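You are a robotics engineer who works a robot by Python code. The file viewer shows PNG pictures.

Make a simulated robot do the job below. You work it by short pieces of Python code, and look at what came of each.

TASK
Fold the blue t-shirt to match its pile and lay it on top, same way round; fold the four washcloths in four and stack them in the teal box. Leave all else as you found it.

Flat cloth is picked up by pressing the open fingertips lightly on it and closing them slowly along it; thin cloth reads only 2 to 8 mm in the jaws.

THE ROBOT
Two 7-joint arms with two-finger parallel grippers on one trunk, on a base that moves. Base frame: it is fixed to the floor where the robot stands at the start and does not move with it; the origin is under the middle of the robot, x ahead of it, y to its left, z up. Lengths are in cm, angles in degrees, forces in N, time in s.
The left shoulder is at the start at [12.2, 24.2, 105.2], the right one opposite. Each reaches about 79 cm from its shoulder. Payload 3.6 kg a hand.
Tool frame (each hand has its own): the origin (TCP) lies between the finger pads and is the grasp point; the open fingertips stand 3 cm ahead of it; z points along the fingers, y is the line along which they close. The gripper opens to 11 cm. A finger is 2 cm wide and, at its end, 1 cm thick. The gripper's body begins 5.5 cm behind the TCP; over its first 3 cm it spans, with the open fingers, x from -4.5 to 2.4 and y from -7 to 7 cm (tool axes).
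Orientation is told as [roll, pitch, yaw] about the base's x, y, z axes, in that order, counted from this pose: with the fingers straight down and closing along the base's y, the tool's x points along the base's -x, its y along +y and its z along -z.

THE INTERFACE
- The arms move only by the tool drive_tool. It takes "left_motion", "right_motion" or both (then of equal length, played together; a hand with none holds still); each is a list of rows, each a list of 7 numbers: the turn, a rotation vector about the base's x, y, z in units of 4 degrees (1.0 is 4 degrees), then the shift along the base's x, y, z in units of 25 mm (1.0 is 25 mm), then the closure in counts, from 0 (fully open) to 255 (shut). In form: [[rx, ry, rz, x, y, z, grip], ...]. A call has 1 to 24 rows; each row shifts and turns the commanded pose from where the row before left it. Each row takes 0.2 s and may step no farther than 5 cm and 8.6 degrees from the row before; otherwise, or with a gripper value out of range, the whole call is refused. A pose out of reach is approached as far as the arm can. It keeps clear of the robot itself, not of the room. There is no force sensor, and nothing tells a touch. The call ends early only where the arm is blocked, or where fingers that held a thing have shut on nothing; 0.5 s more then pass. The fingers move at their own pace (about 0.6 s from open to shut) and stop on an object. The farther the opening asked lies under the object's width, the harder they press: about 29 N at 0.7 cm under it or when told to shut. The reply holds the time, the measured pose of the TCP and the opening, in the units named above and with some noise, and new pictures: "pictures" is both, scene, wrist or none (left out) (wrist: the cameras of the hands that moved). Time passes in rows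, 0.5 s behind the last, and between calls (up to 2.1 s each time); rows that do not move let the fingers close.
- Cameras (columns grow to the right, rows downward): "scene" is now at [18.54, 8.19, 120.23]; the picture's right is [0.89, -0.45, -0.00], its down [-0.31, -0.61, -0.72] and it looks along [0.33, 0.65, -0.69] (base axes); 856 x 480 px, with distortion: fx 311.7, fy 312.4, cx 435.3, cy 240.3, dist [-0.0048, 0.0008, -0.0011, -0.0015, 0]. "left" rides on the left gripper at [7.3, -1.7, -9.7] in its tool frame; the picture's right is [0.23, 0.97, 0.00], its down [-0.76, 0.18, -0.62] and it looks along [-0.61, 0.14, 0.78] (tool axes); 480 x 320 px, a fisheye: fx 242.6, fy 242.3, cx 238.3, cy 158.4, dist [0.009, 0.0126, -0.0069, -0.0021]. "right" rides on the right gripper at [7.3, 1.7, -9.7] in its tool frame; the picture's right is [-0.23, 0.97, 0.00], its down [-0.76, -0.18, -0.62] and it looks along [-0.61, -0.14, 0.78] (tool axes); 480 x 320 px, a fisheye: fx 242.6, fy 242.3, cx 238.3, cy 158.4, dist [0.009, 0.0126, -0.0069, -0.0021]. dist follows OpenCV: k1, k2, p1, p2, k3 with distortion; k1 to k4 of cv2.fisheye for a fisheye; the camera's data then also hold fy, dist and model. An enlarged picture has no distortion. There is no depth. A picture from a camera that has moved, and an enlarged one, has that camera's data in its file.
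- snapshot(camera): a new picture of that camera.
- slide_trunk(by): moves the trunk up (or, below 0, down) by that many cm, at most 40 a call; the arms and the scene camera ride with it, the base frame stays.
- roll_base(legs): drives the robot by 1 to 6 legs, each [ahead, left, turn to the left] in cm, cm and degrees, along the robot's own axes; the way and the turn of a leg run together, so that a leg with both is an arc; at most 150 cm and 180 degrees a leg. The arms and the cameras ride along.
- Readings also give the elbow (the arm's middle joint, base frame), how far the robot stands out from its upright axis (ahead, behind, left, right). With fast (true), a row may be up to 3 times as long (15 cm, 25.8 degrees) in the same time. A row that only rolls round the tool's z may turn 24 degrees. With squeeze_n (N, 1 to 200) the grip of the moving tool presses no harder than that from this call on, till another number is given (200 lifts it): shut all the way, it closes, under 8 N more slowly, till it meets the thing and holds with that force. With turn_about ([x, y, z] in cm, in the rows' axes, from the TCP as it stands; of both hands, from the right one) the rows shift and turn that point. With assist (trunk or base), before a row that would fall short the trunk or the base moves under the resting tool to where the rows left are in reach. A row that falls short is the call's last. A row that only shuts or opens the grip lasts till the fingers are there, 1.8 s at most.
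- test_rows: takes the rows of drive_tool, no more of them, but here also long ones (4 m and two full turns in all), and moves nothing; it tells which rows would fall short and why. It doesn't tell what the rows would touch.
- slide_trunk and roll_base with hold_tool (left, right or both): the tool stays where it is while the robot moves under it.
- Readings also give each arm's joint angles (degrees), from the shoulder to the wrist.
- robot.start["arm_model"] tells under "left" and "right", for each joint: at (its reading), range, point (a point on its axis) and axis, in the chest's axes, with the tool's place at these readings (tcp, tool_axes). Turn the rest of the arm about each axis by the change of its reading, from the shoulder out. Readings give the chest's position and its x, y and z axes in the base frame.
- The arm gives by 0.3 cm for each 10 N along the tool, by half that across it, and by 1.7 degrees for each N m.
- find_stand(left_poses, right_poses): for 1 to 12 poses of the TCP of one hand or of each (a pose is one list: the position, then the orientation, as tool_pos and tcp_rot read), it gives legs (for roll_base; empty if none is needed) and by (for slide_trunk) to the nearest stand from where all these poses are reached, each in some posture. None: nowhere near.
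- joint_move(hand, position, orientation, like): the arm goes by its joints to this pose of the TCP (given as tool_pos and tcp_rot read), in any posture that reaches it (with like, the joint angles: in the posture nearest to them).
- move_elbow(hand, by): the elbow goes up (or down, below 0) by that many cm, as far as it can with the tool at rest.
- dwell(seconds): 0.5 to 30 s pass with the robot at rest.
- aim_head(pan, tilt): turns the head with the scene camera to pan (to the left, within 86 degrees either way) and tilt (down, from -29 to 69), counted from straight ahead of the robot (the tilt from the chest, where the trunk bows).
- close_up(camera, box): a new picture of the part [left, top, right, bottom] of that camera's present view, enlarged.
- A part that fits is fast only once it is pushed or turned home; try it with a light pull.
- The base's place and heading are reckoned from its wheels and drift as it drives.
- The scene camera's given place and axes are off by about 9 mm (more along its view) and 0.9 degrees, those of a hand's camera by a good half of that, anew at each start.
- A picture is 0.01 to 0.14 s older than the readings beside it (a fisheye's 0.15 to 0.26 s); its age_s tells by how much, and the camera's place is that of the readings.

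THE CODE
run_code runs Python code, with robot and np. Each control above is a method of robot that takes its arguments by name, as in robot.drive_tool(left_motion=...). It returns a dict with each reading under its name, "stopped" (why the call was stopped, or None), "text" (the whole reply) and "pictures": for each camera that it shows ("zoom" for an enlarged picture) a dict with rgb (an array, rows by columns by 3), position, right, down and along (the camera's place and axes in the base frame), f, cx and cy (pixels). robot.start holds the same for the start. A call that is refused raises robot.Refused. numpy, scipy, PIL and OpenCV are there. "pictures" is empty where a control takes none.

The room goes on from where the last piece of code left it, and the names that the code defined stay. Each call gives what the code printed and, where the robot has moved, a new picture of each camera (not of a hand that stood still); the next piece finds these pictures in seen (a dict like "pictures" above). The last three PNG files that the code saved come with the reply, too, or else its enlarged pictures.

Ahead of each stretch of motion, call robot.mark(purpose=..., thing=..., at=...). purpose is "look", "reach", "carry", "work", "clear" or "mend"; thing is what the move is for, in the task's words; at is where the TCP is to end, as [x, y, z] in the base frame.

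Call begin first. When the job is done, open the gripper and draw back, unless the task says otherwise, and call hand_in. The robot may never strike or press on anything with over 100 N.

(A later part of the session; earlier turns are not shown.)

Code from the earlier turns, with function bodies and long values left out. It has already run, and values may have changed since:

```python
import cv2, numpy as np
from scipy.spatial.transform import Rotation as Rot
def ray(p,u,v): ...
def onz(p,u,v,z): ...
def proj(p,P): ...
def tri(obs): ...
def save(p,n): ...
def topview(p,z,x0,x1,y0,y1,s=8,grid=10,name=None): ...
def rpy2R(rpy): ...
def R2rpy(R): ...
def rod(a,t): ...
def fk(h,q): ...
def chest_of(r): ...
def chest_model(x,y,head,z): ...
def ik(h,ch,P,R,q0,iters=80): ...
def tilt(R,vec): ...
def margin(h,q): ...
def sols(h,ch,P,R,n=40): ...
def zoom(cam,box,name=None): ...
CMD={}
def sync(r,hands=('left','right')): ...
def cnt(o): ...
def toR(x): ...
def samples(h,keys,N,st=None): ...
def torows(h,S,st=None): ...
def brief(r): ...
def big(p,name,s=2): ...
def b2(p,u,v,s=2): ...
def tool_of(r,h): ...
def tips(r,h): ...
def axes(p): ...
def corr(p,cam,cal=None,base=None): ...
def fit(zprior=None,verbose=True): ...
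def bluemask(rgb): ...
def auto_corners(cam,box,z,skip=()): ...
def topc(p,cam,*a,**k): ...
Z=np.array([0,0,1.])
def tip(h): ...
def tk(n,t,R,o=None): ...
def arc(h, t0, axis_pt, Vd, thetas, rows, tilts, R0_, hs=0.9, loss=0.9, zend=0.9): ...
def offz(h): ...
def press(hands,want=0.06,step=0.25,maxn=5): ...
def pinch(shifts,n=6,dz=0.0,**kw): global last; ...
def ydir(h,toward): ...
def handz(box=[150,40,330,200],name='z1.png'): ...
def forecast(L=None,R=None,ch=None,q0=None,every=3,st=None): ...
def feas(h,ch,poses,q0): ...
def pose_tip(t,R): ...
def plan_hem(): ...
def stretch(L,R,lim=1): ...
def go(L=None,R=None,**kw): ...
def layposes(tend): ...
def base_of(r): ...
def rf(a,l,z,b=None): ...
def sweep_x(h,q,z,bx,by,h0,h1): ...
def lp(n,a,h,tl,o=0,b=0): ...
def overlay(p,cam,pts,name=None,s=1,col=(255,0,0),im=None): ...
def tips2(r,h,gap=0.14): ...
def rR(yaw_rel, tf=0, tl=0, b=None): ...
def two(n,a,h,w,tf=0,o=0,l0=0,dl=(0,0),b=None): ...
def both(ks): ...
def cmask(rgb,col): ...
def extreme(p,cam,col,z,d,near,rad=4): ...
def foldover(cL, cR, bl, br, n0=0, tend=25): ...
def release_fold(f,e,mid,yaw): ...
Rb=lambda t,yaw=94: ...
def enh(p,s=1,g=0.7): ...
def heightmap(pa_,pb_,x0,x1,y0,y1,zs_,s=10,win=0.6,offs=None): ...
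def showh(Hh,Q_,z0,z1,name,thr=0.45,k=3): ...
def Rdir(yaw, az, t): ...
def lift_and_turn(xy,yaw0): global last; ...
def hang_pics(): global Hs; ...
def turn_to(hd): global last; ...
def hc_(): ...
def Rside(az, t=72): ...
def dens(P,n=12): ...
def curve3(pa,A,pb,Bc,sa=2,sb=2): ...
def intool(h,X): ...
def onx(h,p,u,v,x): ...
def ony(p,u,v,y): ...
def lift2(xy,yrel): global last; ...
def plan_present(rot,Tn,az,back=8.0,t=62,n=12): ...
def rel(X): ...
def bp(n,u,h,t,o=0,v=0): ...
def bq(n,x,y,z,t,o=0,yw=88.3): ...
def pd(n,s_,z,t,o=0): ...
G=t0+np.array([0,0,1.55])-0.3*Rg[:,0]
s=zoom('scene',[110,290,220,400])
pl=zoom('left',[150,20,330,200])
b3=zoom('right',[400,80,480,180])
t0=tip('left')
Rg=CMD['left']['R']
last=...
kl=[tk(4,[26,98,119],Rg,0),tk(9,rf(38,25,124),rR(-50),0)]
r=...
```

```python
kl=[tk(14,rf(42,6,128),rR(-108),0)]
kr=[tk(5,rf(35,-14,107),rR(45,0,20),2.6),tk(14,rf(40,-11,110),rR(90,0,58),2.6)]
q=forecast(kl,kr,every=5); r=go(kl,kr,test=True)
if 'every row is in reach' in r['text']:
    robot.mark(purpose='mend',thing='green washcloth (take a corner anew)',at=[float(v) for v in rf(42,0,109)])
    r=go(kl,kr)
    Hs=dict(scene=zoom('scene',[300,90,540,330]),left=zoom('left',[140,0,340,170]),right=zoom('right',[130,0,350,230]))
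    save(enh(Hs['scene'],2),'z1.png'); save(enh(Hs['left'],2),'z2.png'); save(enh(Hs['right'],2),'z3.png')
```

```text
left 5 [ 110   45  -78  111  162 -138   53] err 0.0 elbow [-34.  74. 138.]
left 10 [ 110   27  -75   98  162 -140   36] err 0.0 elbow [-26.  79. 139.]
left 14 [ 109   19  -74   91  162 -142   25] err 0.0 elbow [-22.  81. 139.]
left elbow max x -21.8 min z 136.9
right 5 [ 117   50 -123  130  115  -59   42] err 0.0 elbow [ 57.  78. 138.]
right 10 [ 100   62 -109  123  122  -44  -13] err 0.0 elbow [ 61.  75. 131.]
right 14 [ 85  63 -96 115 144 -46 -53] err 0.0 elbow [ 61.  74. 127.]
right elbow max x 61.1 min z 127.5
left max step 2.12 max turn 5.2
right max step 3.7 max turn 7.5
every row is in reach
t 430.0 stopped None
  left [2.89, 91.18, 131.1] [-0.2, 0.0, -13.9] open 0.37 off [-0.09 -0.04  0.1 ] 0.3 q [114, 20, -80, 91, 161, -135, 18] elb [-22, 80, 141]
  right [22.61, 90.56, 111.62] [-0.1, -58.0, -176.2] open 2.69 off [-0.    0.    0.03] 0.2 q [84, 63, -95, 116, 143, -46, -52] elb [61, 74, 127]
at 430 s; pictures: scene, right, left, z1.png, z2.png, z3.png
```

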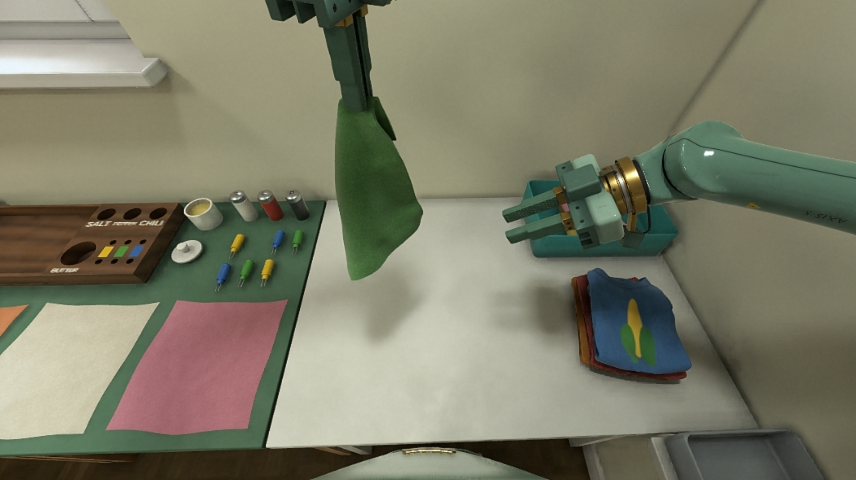

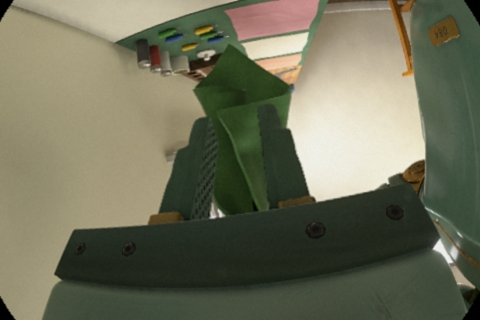

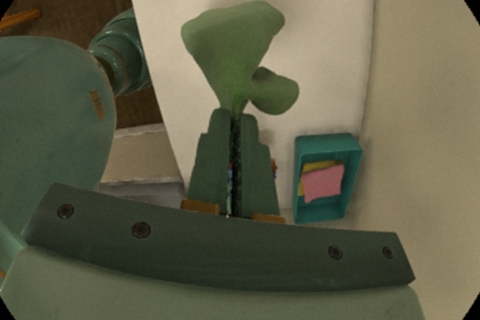

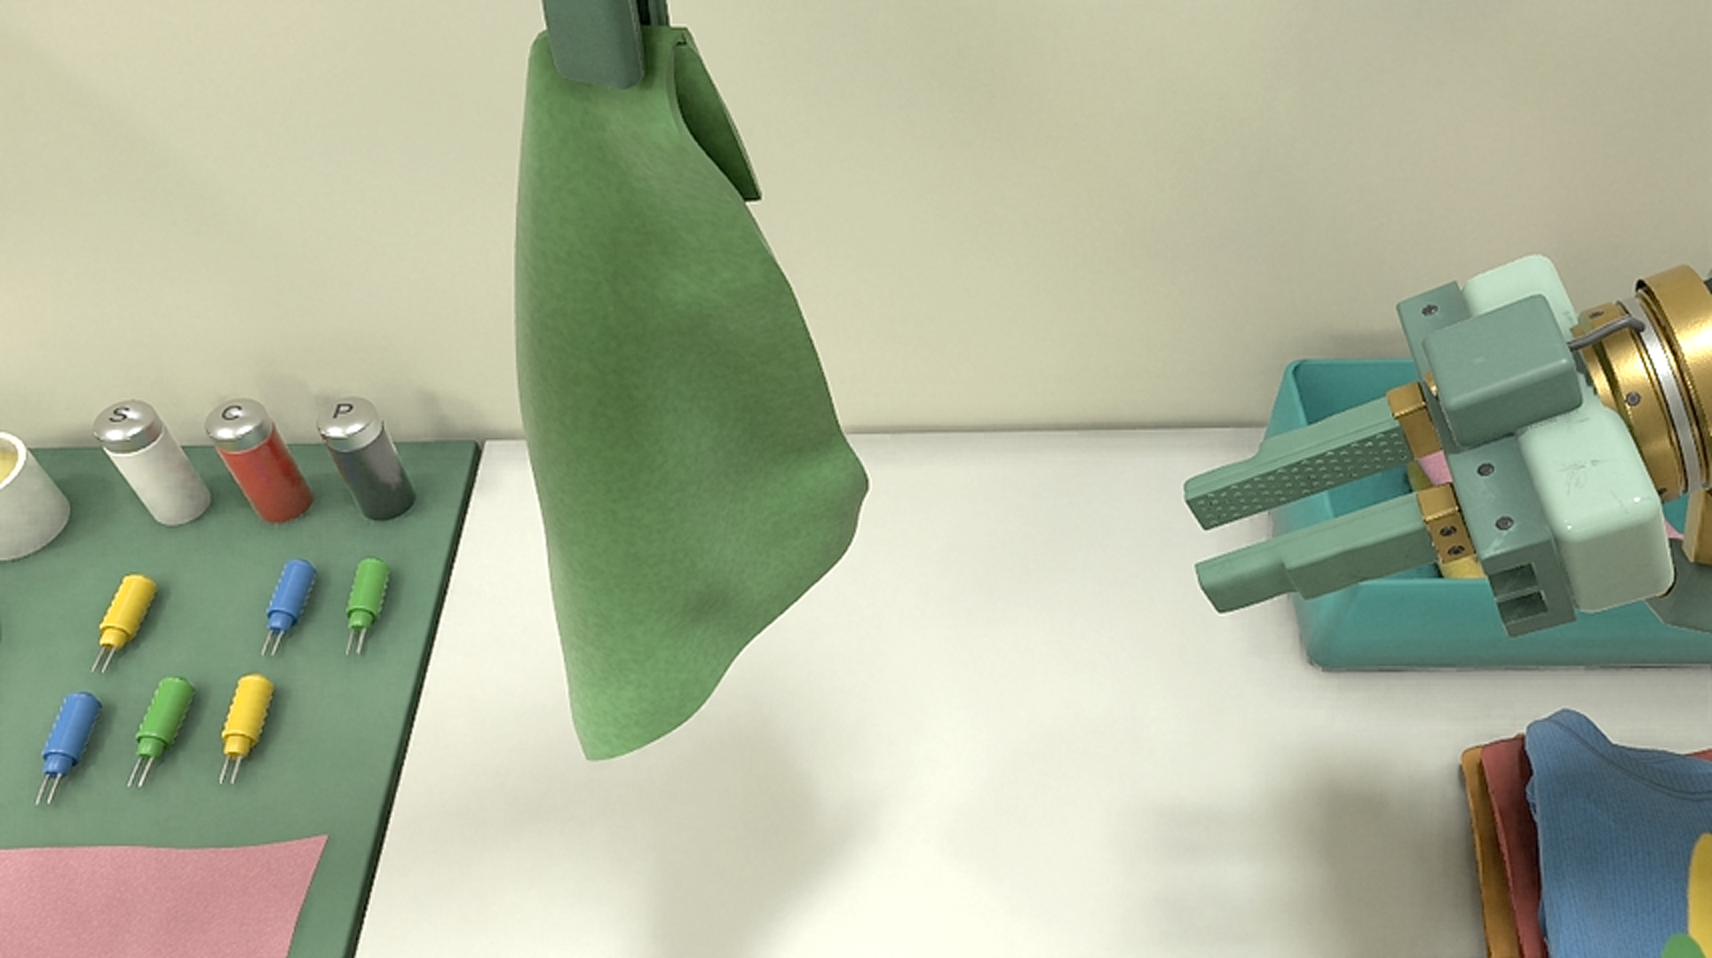

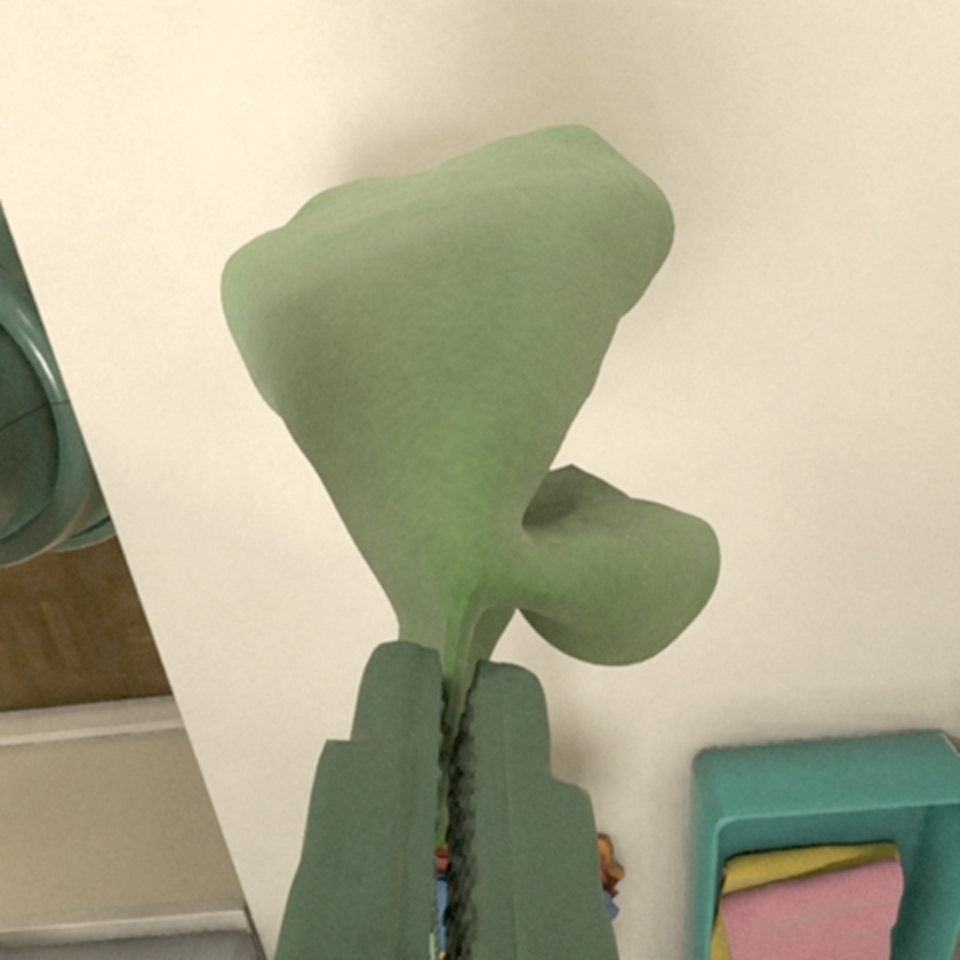

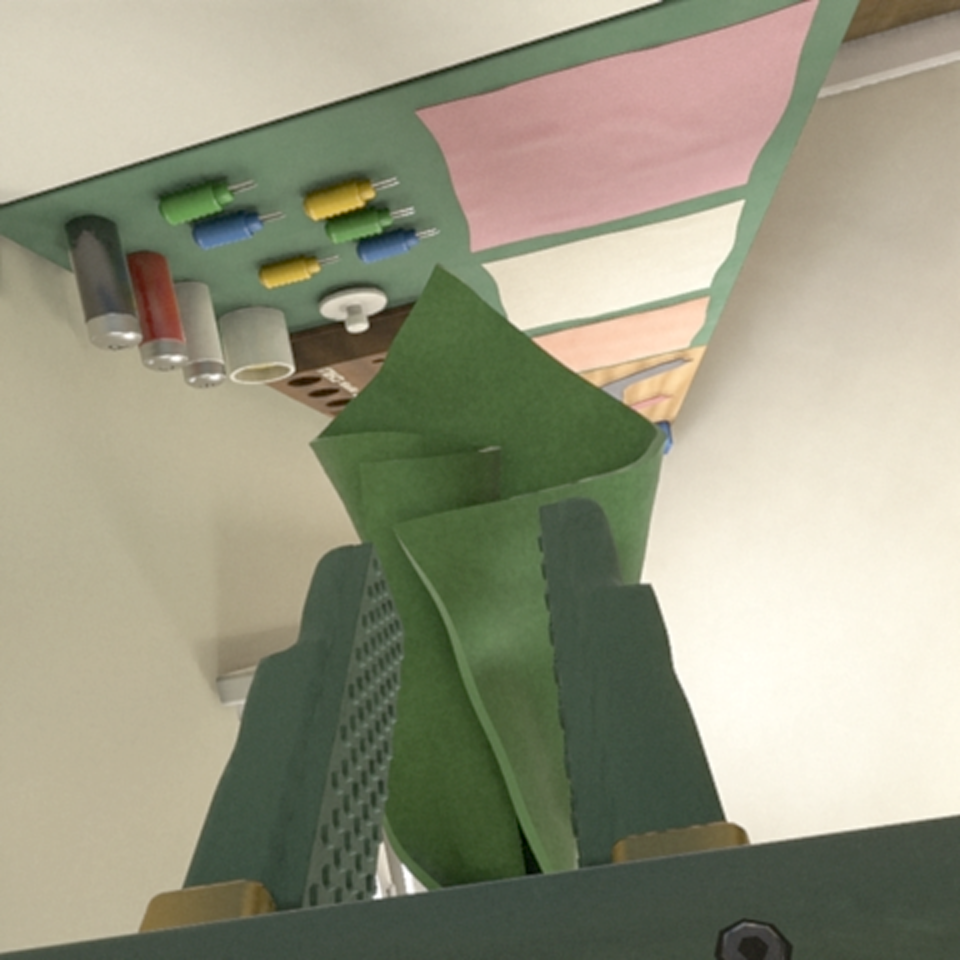

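```python
Hs=dict(scene=zoom('scene',[370,160,470,260]),left=zoom('left',[140,0,340,170]),right=zoom('right',[180,60,310,220]))
save(enh(Hs['scene'],2),'z1.png'); save(enh(Hs['right'],2,0.5),'z3.png')
```

```text
at 432 s; pictures: z1.png, z3.png
```

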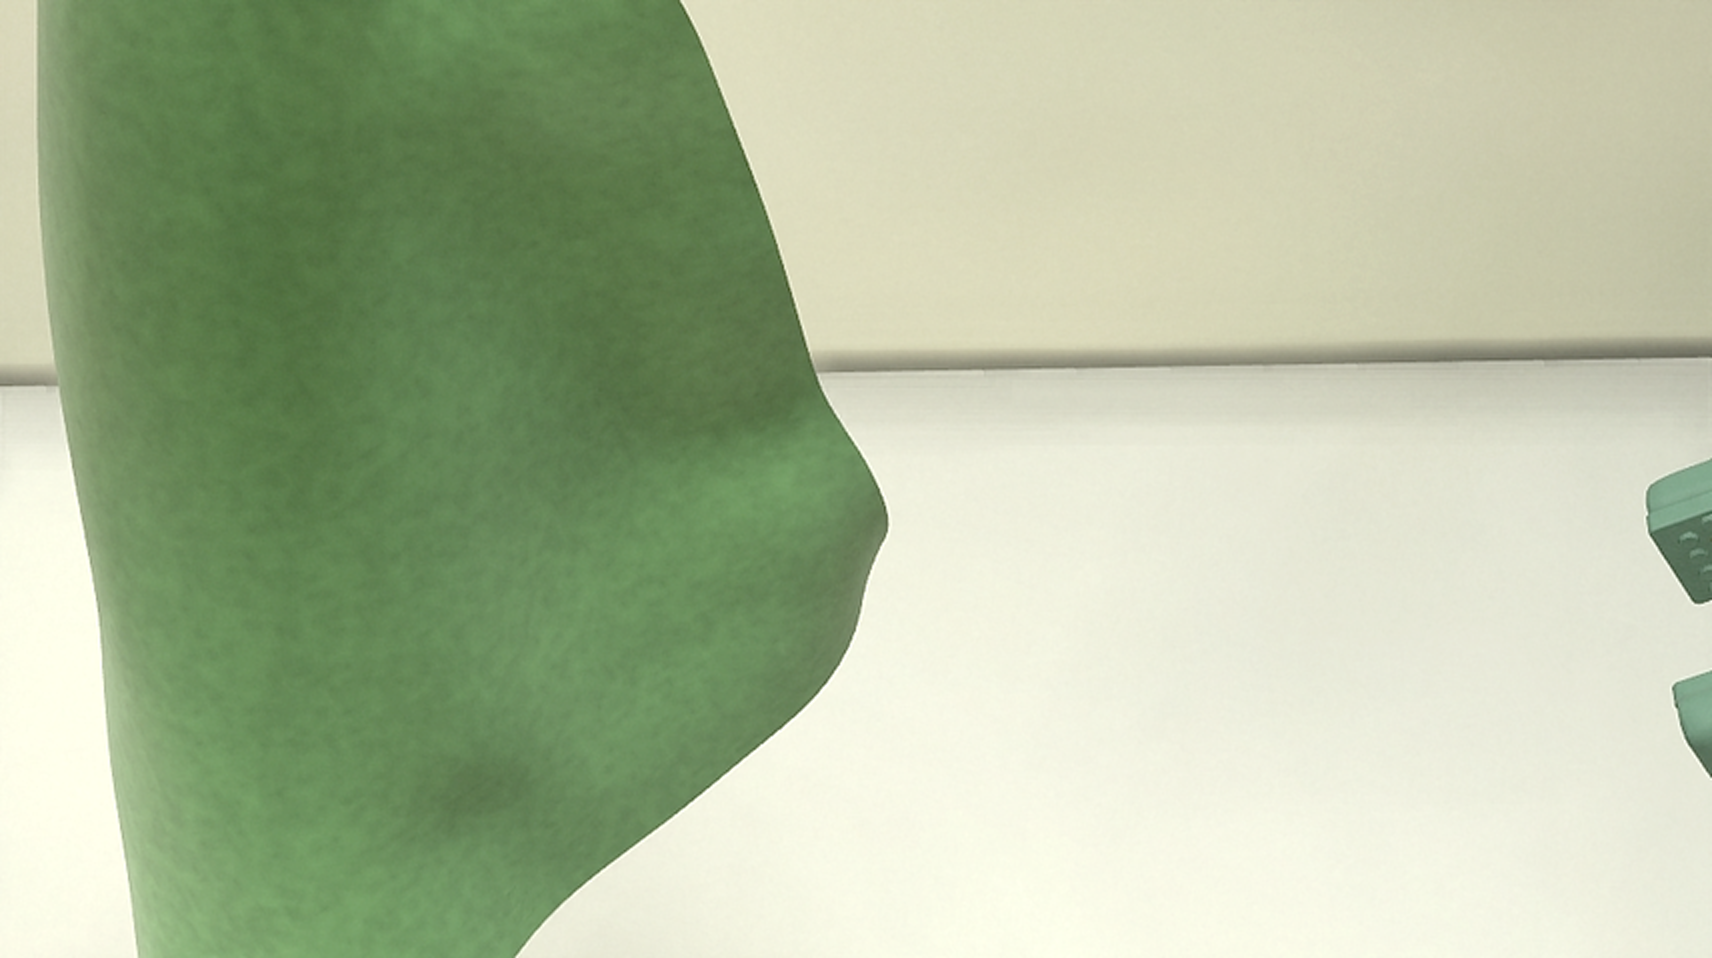

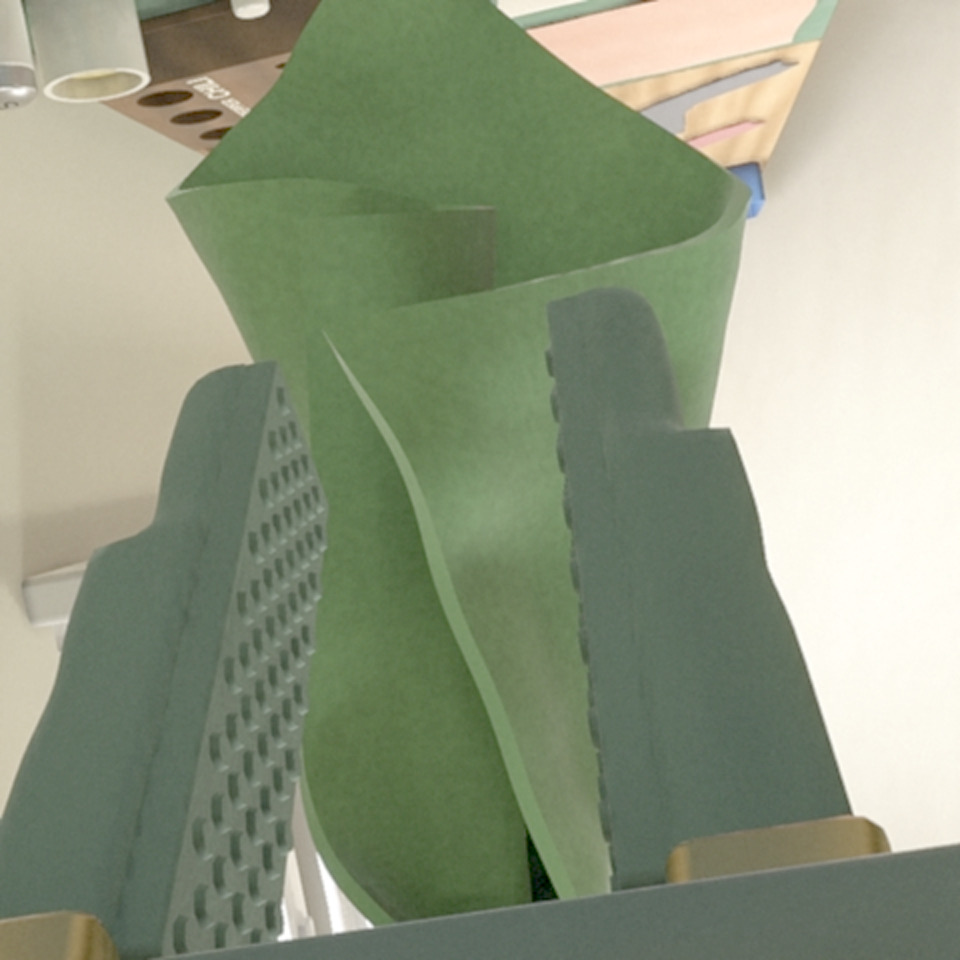

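```python
S0=robot.snapshot(camera='scene')['pictures']['scene']; big(S0,'z1.png',2)
hr=zoom('right',[100,0,380,260]); save(enh(hr,1),'z2.png')
hl=robot.snapshot(camera='left')['pictures']['left']; save(enh(hl,2),'z3.png')
```

```text
at 434 s; pictures: z1.png, z2.png, z3.png
```

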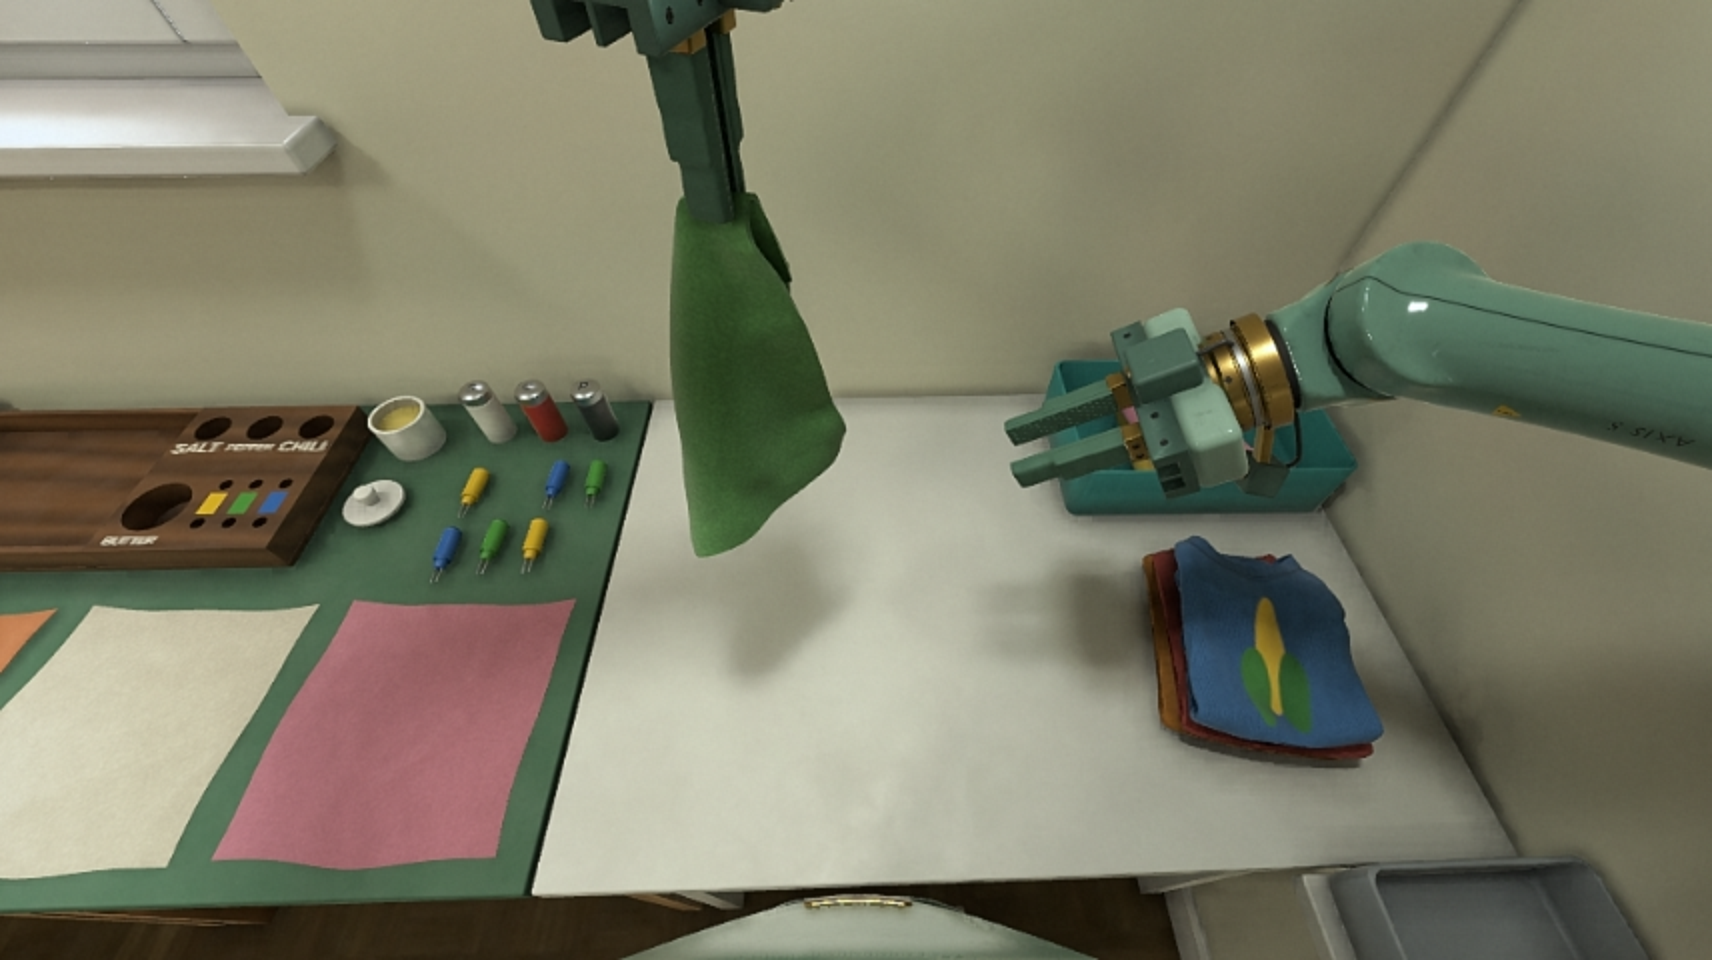

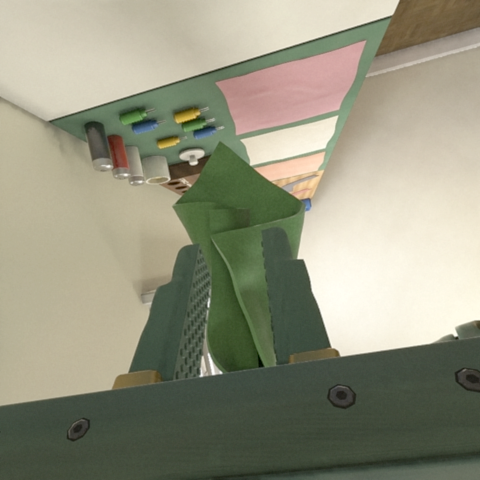

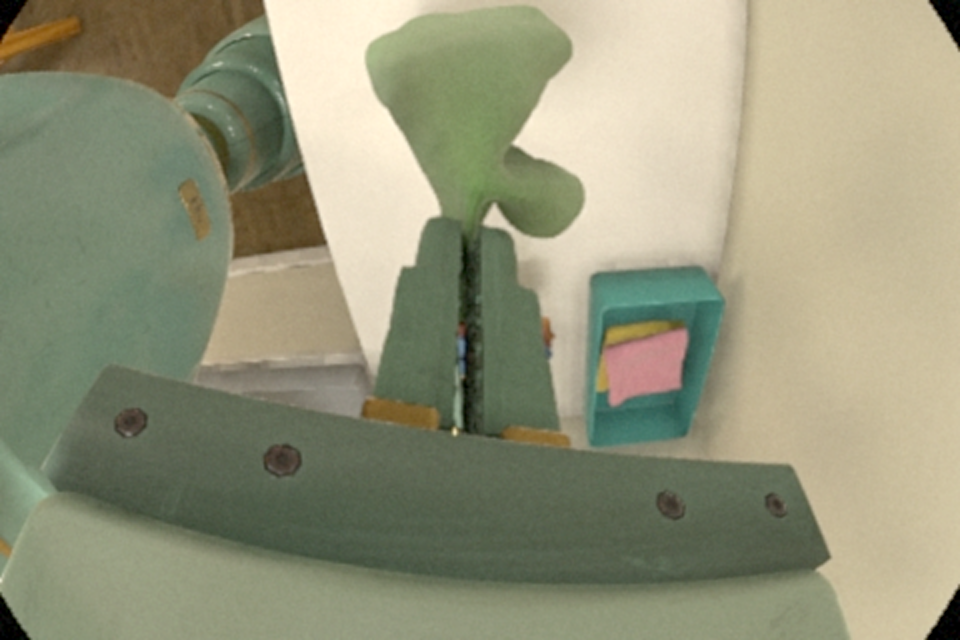

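```python
hr=zoom('right',[185,65,295,210]); save(enh(hr,2),'z1.png'); print(hr['rgb'].shape)
hs=zoom('scene',[310,80,450,290]); save(enh(hs,2),'z2.png'); print(hs['rgb'].shape)
print(hr['position'],hs['position'])
```

```text
(480, 480, 3)
(479, 856, 3)
[ 34.83  89.69 110.63] [ 11.3   62.05 144.18]
at 434 s; pictures: z1.png, z2.png
```

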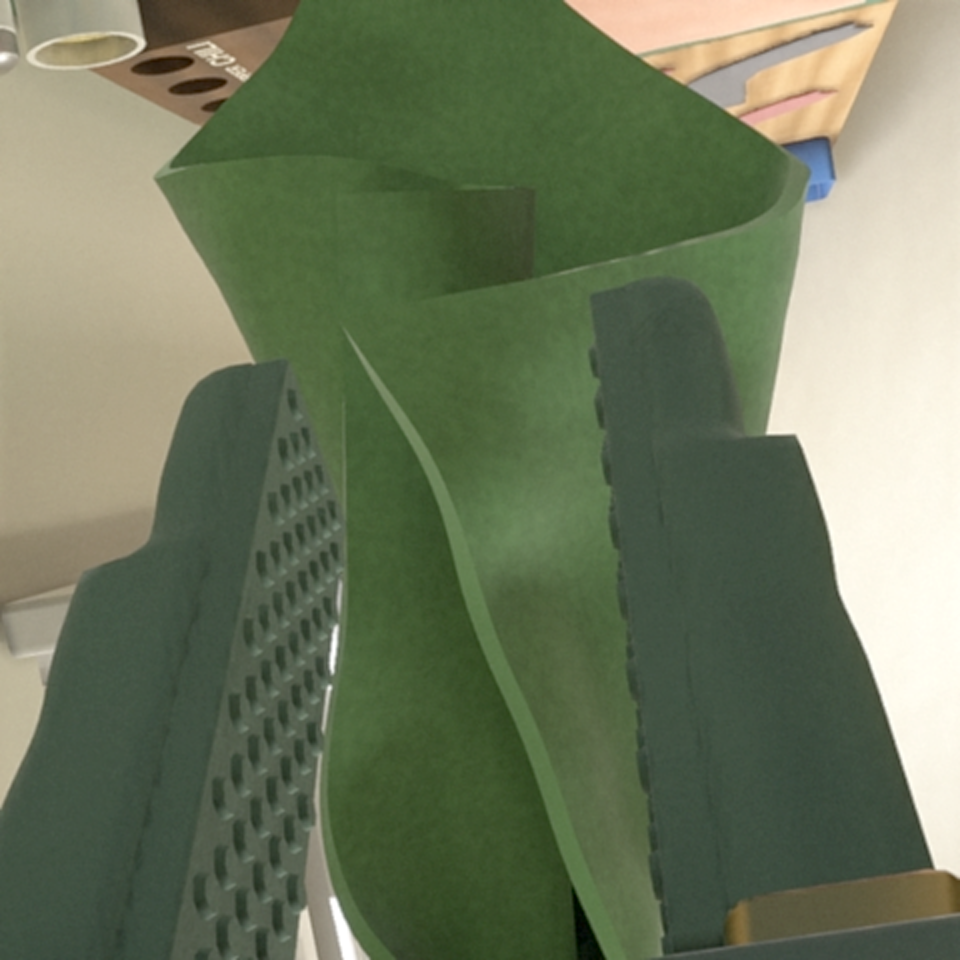

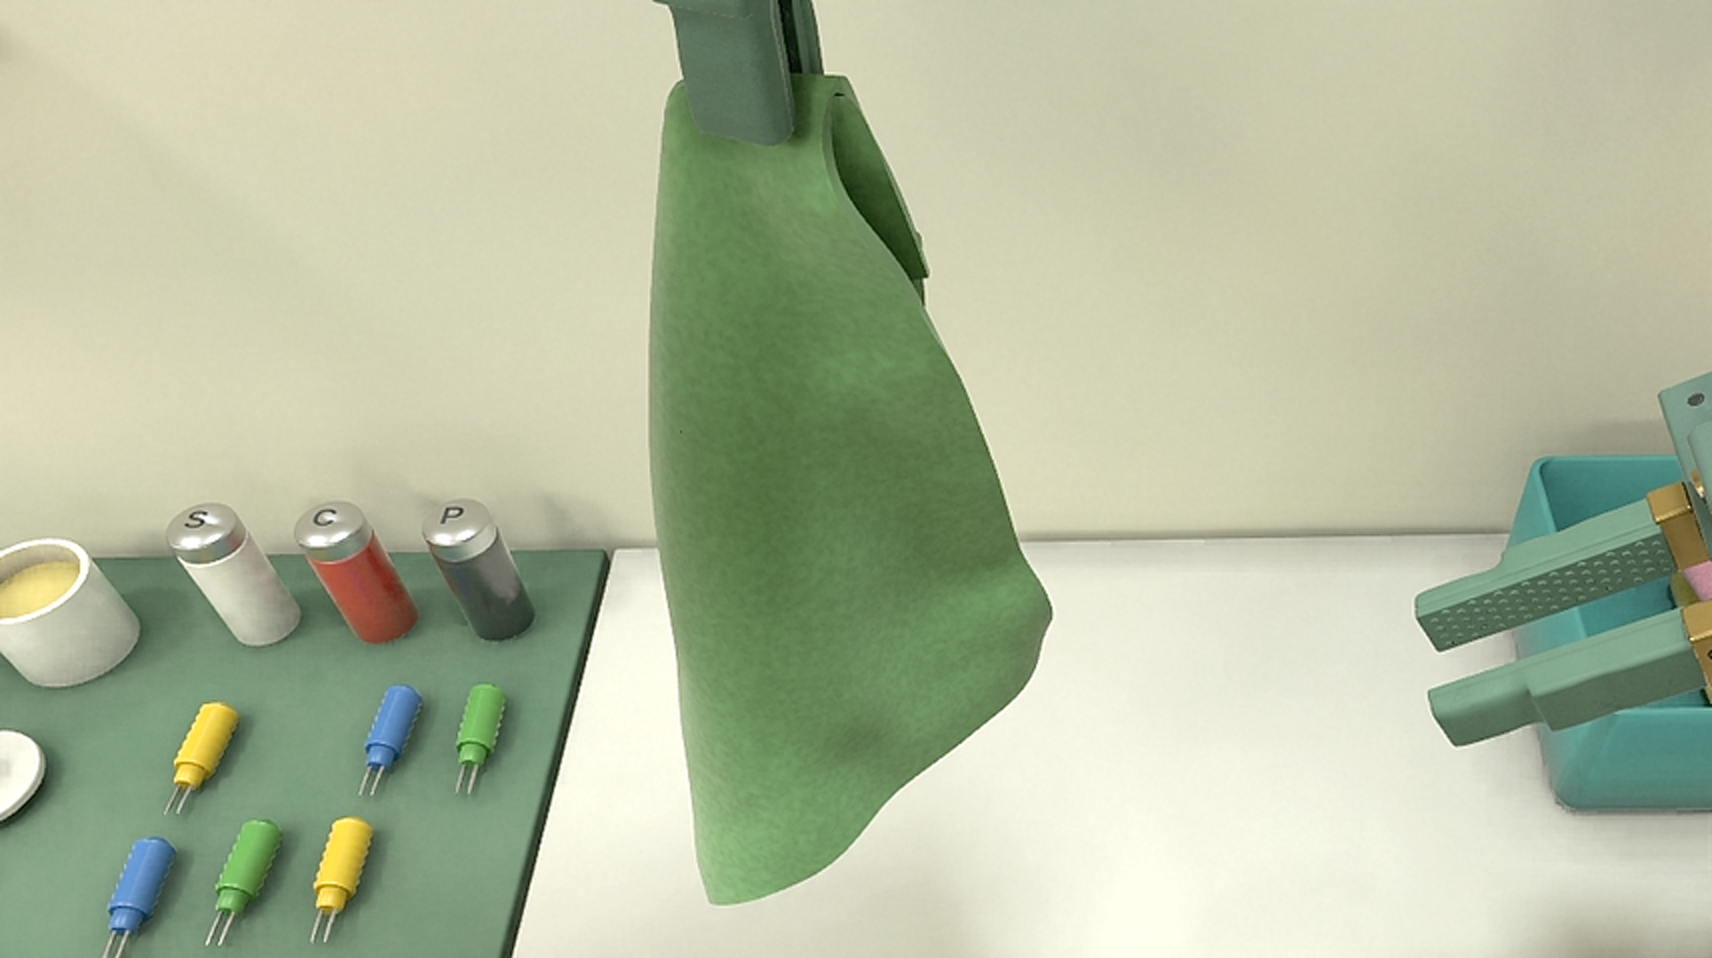

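```python
robot.mark(purpose='mend',thing='green washcloth',at=[5,94.3,131.1])
R0=CMD['left']['R']; Rn=Rot.from_euler('z',-68,degrees=True).as_matrix()@R0
kl=[(10,np.array([5,94.3,131.1]),Rn,0)]
r=go(kl,None,test=True); print(r['text'][:300])
if 'every row is in reach' in r['text']:
    r=go(kl,None)
    hs=zoom('scene',[330,100,500,300]); hr=zoom('right',[175,55,305,210]); hl=zoom('left',[140,0,340,200])
    save(enh(hs,2),'z1.png'); save(enh(hr,2),'z2.png'); save(enh(hl,2),'z3.png')
```

```text
left max step 0.54 max turn 8.4
every row is in reach
every row is in reach
t 436.0 stopped None
  left [4.93, 94.24, 131.13] [0.0, -0.1, -82.1] open 0.37 off [-0.07 -0.06  0.03] 14.1 q [112, 14, -78, 81, 158, -138, -52] elb [-19, 81, 141]
  right [22.62, 90.56, 111.61] [-0.1, -57.9, -176.2] open 2.69 off [0.01 0.   0.02] 14.2 q [84, 63, -95, 116, 143, -46, -53] elb [61, 74, 127]
at 436 s; pictures: scene, left, z1.png, z2.png, z3.png
```

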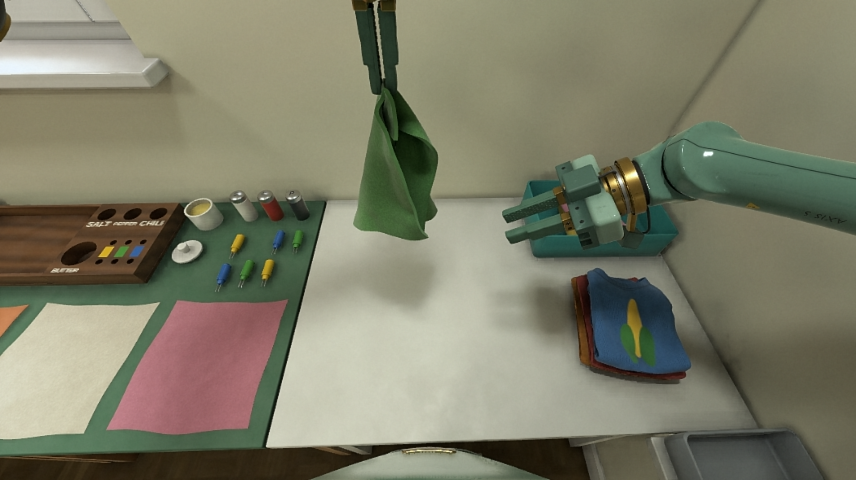

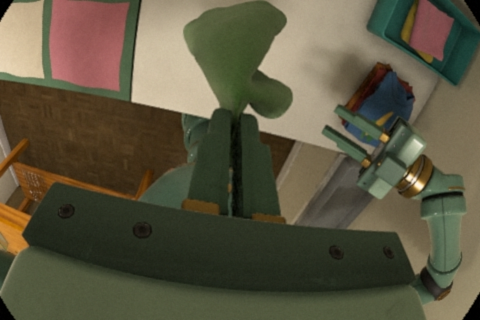

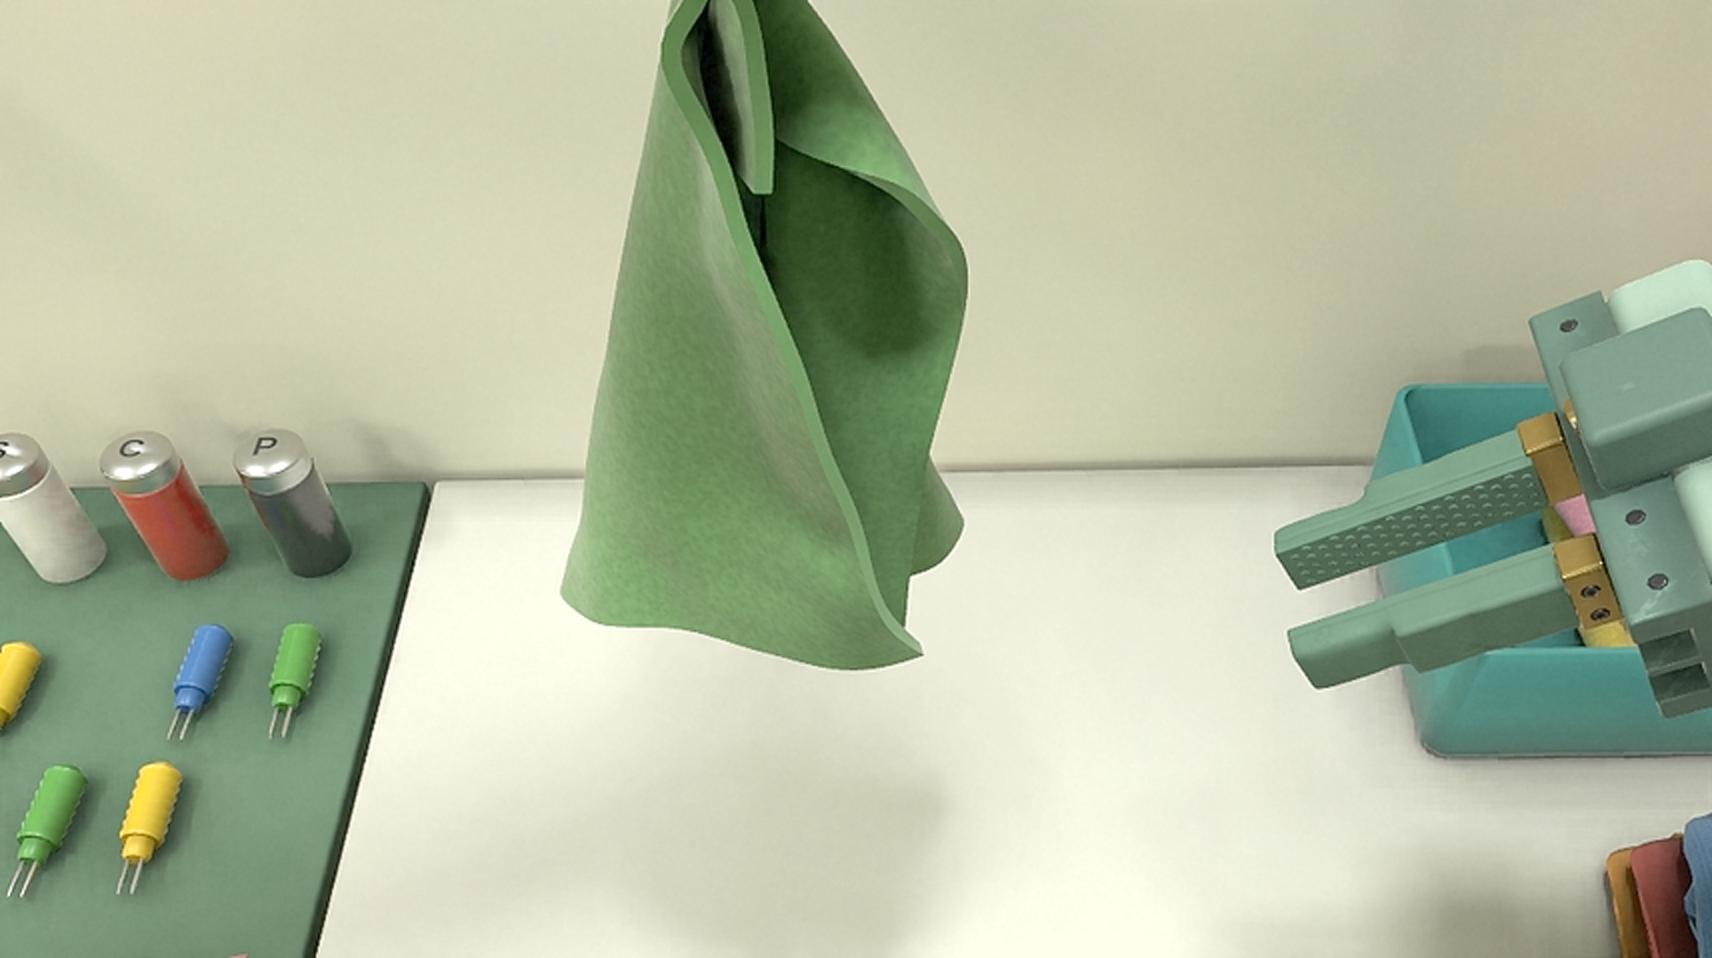

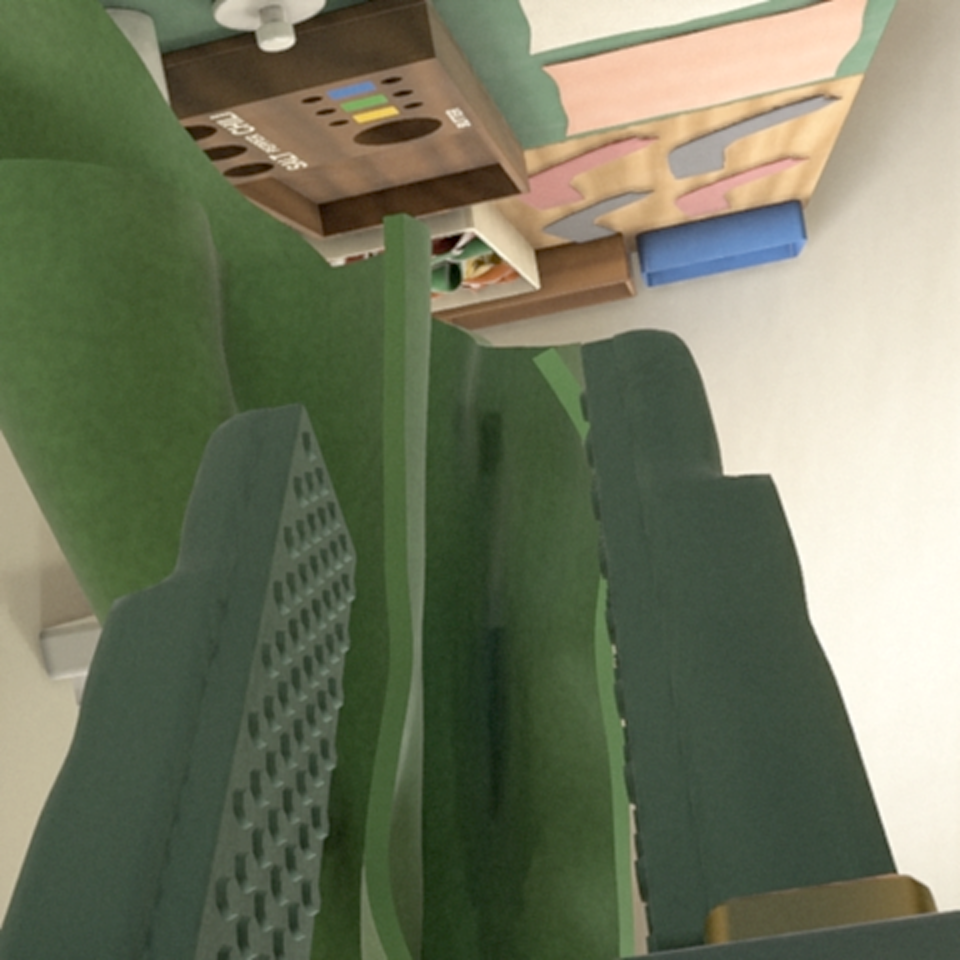

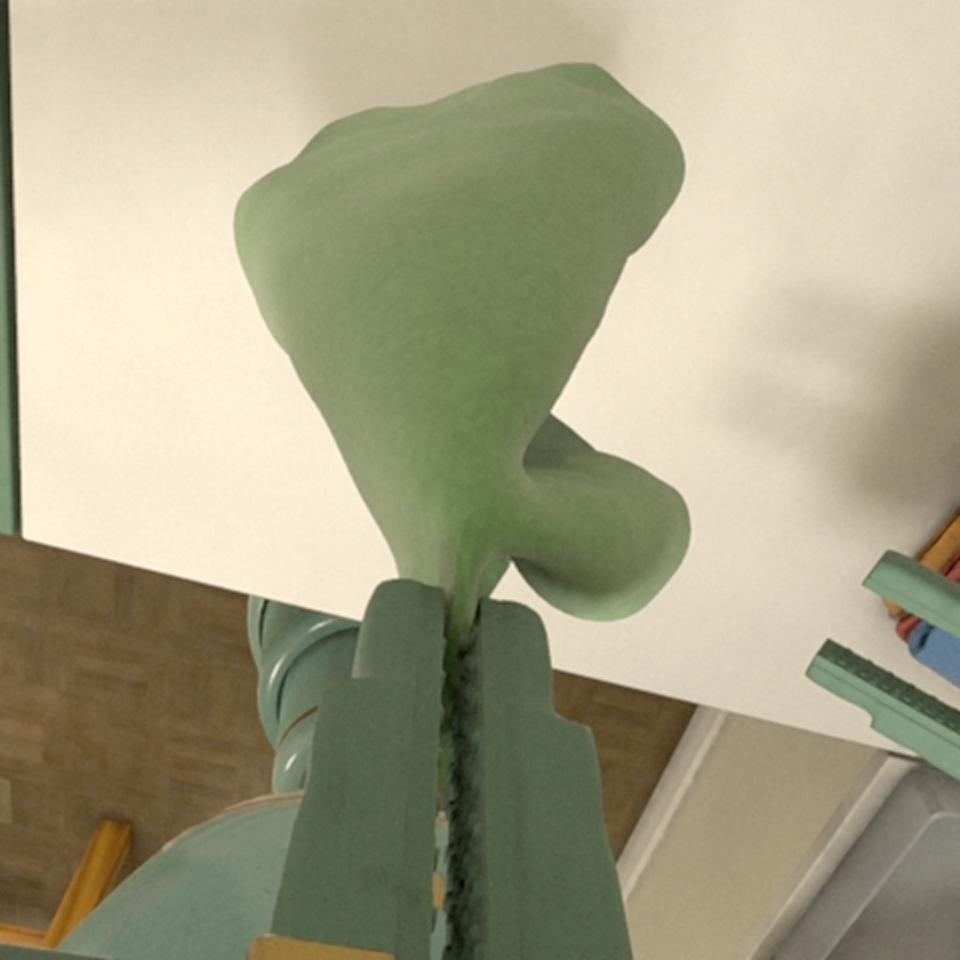

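```python
for h in ('left','right'):
    print(np.round(CMD[h]['R'],3)); print(np.round(rpy2R(last[h+'_tcp_rot']),3)); print(Rot.from_matrix(rpy2R(last[h+'_tcp_rot'])@CMD[h]['R'].T).magnitude())
print(np.degrees, np.degrees(1.0))
cs,cr=corr(hs,'scene'),corr(hr,'right')
D,e=tri([b2(cs,922,654),b2(cr,542,355)]); print('D',D,e)
```

```text
[[-0.14  0.99 -0.  ]
 [ 0.99  0.14  0.  ]
 [ 0.   -0.   -1.  ]]
[[ 0.11  0.99  0.  ]
 [ 0.99 -0.11 -0.  ]
 [-0.    0.   -1.  ]]
0.24609758229851833
[[ 0.53  0.07 -0.85]
 [ 0.04 -1.   -0.06]
 [-0.85  0.   -0.53]]
[[ 0.53 -0.07 -0.84]
 [-0.21 -0.98 -0.05]
 [-0.82  0.2  -0.53]]
0.2470431569572202
<ufunc 'degrees'> 57.29577951308232
D [  9.53  89.78 108.73] [0.33, 0.33]
at 436 s; pictures: none, as the robot has not moved
```

```python
R0=np.diag([-1.,1,-1]); brief(last)
cs,cr,cl=corr(hs,'scene'),corr(hr,'right'),corr(hl,'left')
# upper edge of D
U=curve3(cr,[(542,355),(562,390),(585,435)],cs,[(922,654),(890,622),(870,580),(850,520),(820,440),(790,360)])
print('lower edge on planes')
for u,v in [(900,662),(860,668),(820,665),(760,650),(700,632)]:
    print((u,v),[np.round(ony(*b2(cs,u,v),y),1) for y in (89,89.8,90.5)])
Bc,e=tri([b2(cs,912,572),b2(cr,397,216)]); print(Bc,e)
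for u,v in [(397,216),(397,400),(400,600),(380,850)]:
    o,d=ray(*b2(cr,u,v)); print((u,v),[np.round(o+d*(x-o[0])/d[0],1) for x in (8,10,12)])
```

```text
t 436.0 stopped None
  left [4.93, 94.24, 131.13] [0.0, -0.1, -82.1] open 0.37 off [-0.07 -0.06  0.03] 0.1 q [112, 14, -78, 81, 158, -138, -52] elb [-19, 81, 141]
  right [22.62, 90.56, 111.61] [-0.1, -57.9, -176.2] open 2.69 off [0.01 0.   0.02] 0.2 q [84, 63, -95, 116, 143, -46, -53] elb [61, 74, 127]
(542, 355) [  9.5  89.8 108.7] 0.33 0
(562, 390) [  9.6  89.5 109.3] 0.21 0
(585, 435) [  9.6  89.1 110.1] 0.05 0
lower edge on planes
(900, 662) [array([  9. ,  89. , 109.8]), array([  8.9,  89.8, 108.8]), array([  8.8,  90.5, 107.9])]
(860, 668) [array([  7.8,  89. , 109.5]), array([  7.6,  89.8, 108.4]), array([  7.5,  90.5, 107.5])]
(820, 665) [array([  6.6,  89. , 109.5]), array([  6.4,  89.8, 108.5]), array([  6.3,  90.5, 107.5])]
(760, 650) [array([  4.9,  89. , 110.1]), array([  4.7,  89.8, 109. ]), array([  4.5,  90.5, 108.1])]
(700, 632) [array([  3.2,  89. , 110.8]), array([  3. ,  89.8, 109.8]), array([  2.7,  90.5, 108.9])]
[  8.96  92.91 106.71] [1.74, 1.74]
(397, 216) [array([  8. ,  91.7, 105.4]), array([ 10. ,  91.5, 105.7]), array([ 12. ,  91.3, 106.1])]
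(397, 400) [array([  8. ,  92.4, 108.7]), array([ 10. ,  92.2, 108.8]), array([ 12. ,  91.9, 108.9])]
(400, 600) [array([  8. ,  93.1, 112.5]), array([ 10. ,  92.9, 112.3]), array([ 12. ,  92.6, 112.1])]
(380, 850) [array([  8. ,  94.6, 117.3]), array([ 10. ,  94.2, 116.8]), array([ 12. ,  93.8, 116.2])]
at 436 s; pictures: none, as the robot has not moved
```

```python
Rg=Rside(190,84); d=Rg[:,2]; n_=-Rg[:,0]; print(d,n_)
Dg=np.array([9.5,89.5,108.7]); tg=Dg+2.0*d+0.95*n_
kr=[tk(7,tg-4.0*d,Rg,2.6)]
q=forecast(None,kr+[tk(10,tg,Rg,2.6)],every=2)
r=go(None,kr,test=True); print(r['text'][:200])
```

```text
[-0.98 -0.17 -0.1 ] [-0.1  -0.02  0.99]
right 2 [ 78  61 -91 113 151 -46 -62] err 0.0 elbow [ 61.  75. 126.]
right 4 [ 69  56 -86 109 160 -46 -74] err 0.0 elbow [ 59.  75. 122.]
right 6 [ 57  50 -74 104 162 -49 -77] err 0.0 elbow [ 57.  76. 118.]
right 8 [ 55  44 -72 102 160 -48 -78] err 0.0 elbow [ 54.  76. 116.]
right 10 [ 55  41 -74 102 157 -44 -78] err 0.0 elbow [ 53.  77. 115.]
right elbow max x 61.0 min z 115.3
right max step 1.8 max turn 4.7
every row is in reach
every row is in reach
at 438 s; pictures: scene
```

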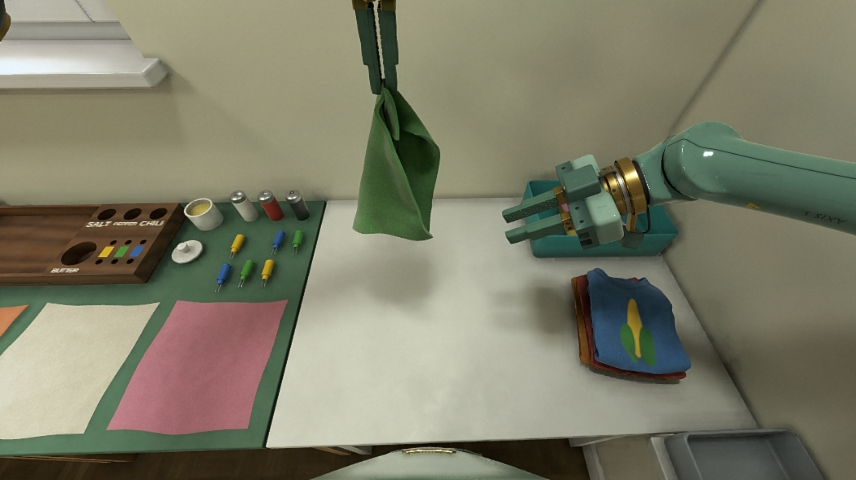

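```python
hs=zoom('scene',[330,100,500,300]); hr=zoom('right',[175,55,305,210])
save(enh(hs,2),'z1.png'); save(enh(hr,2),'z2.png')
```

```text
at 440 s; pictures: z1.png, z2.png
```

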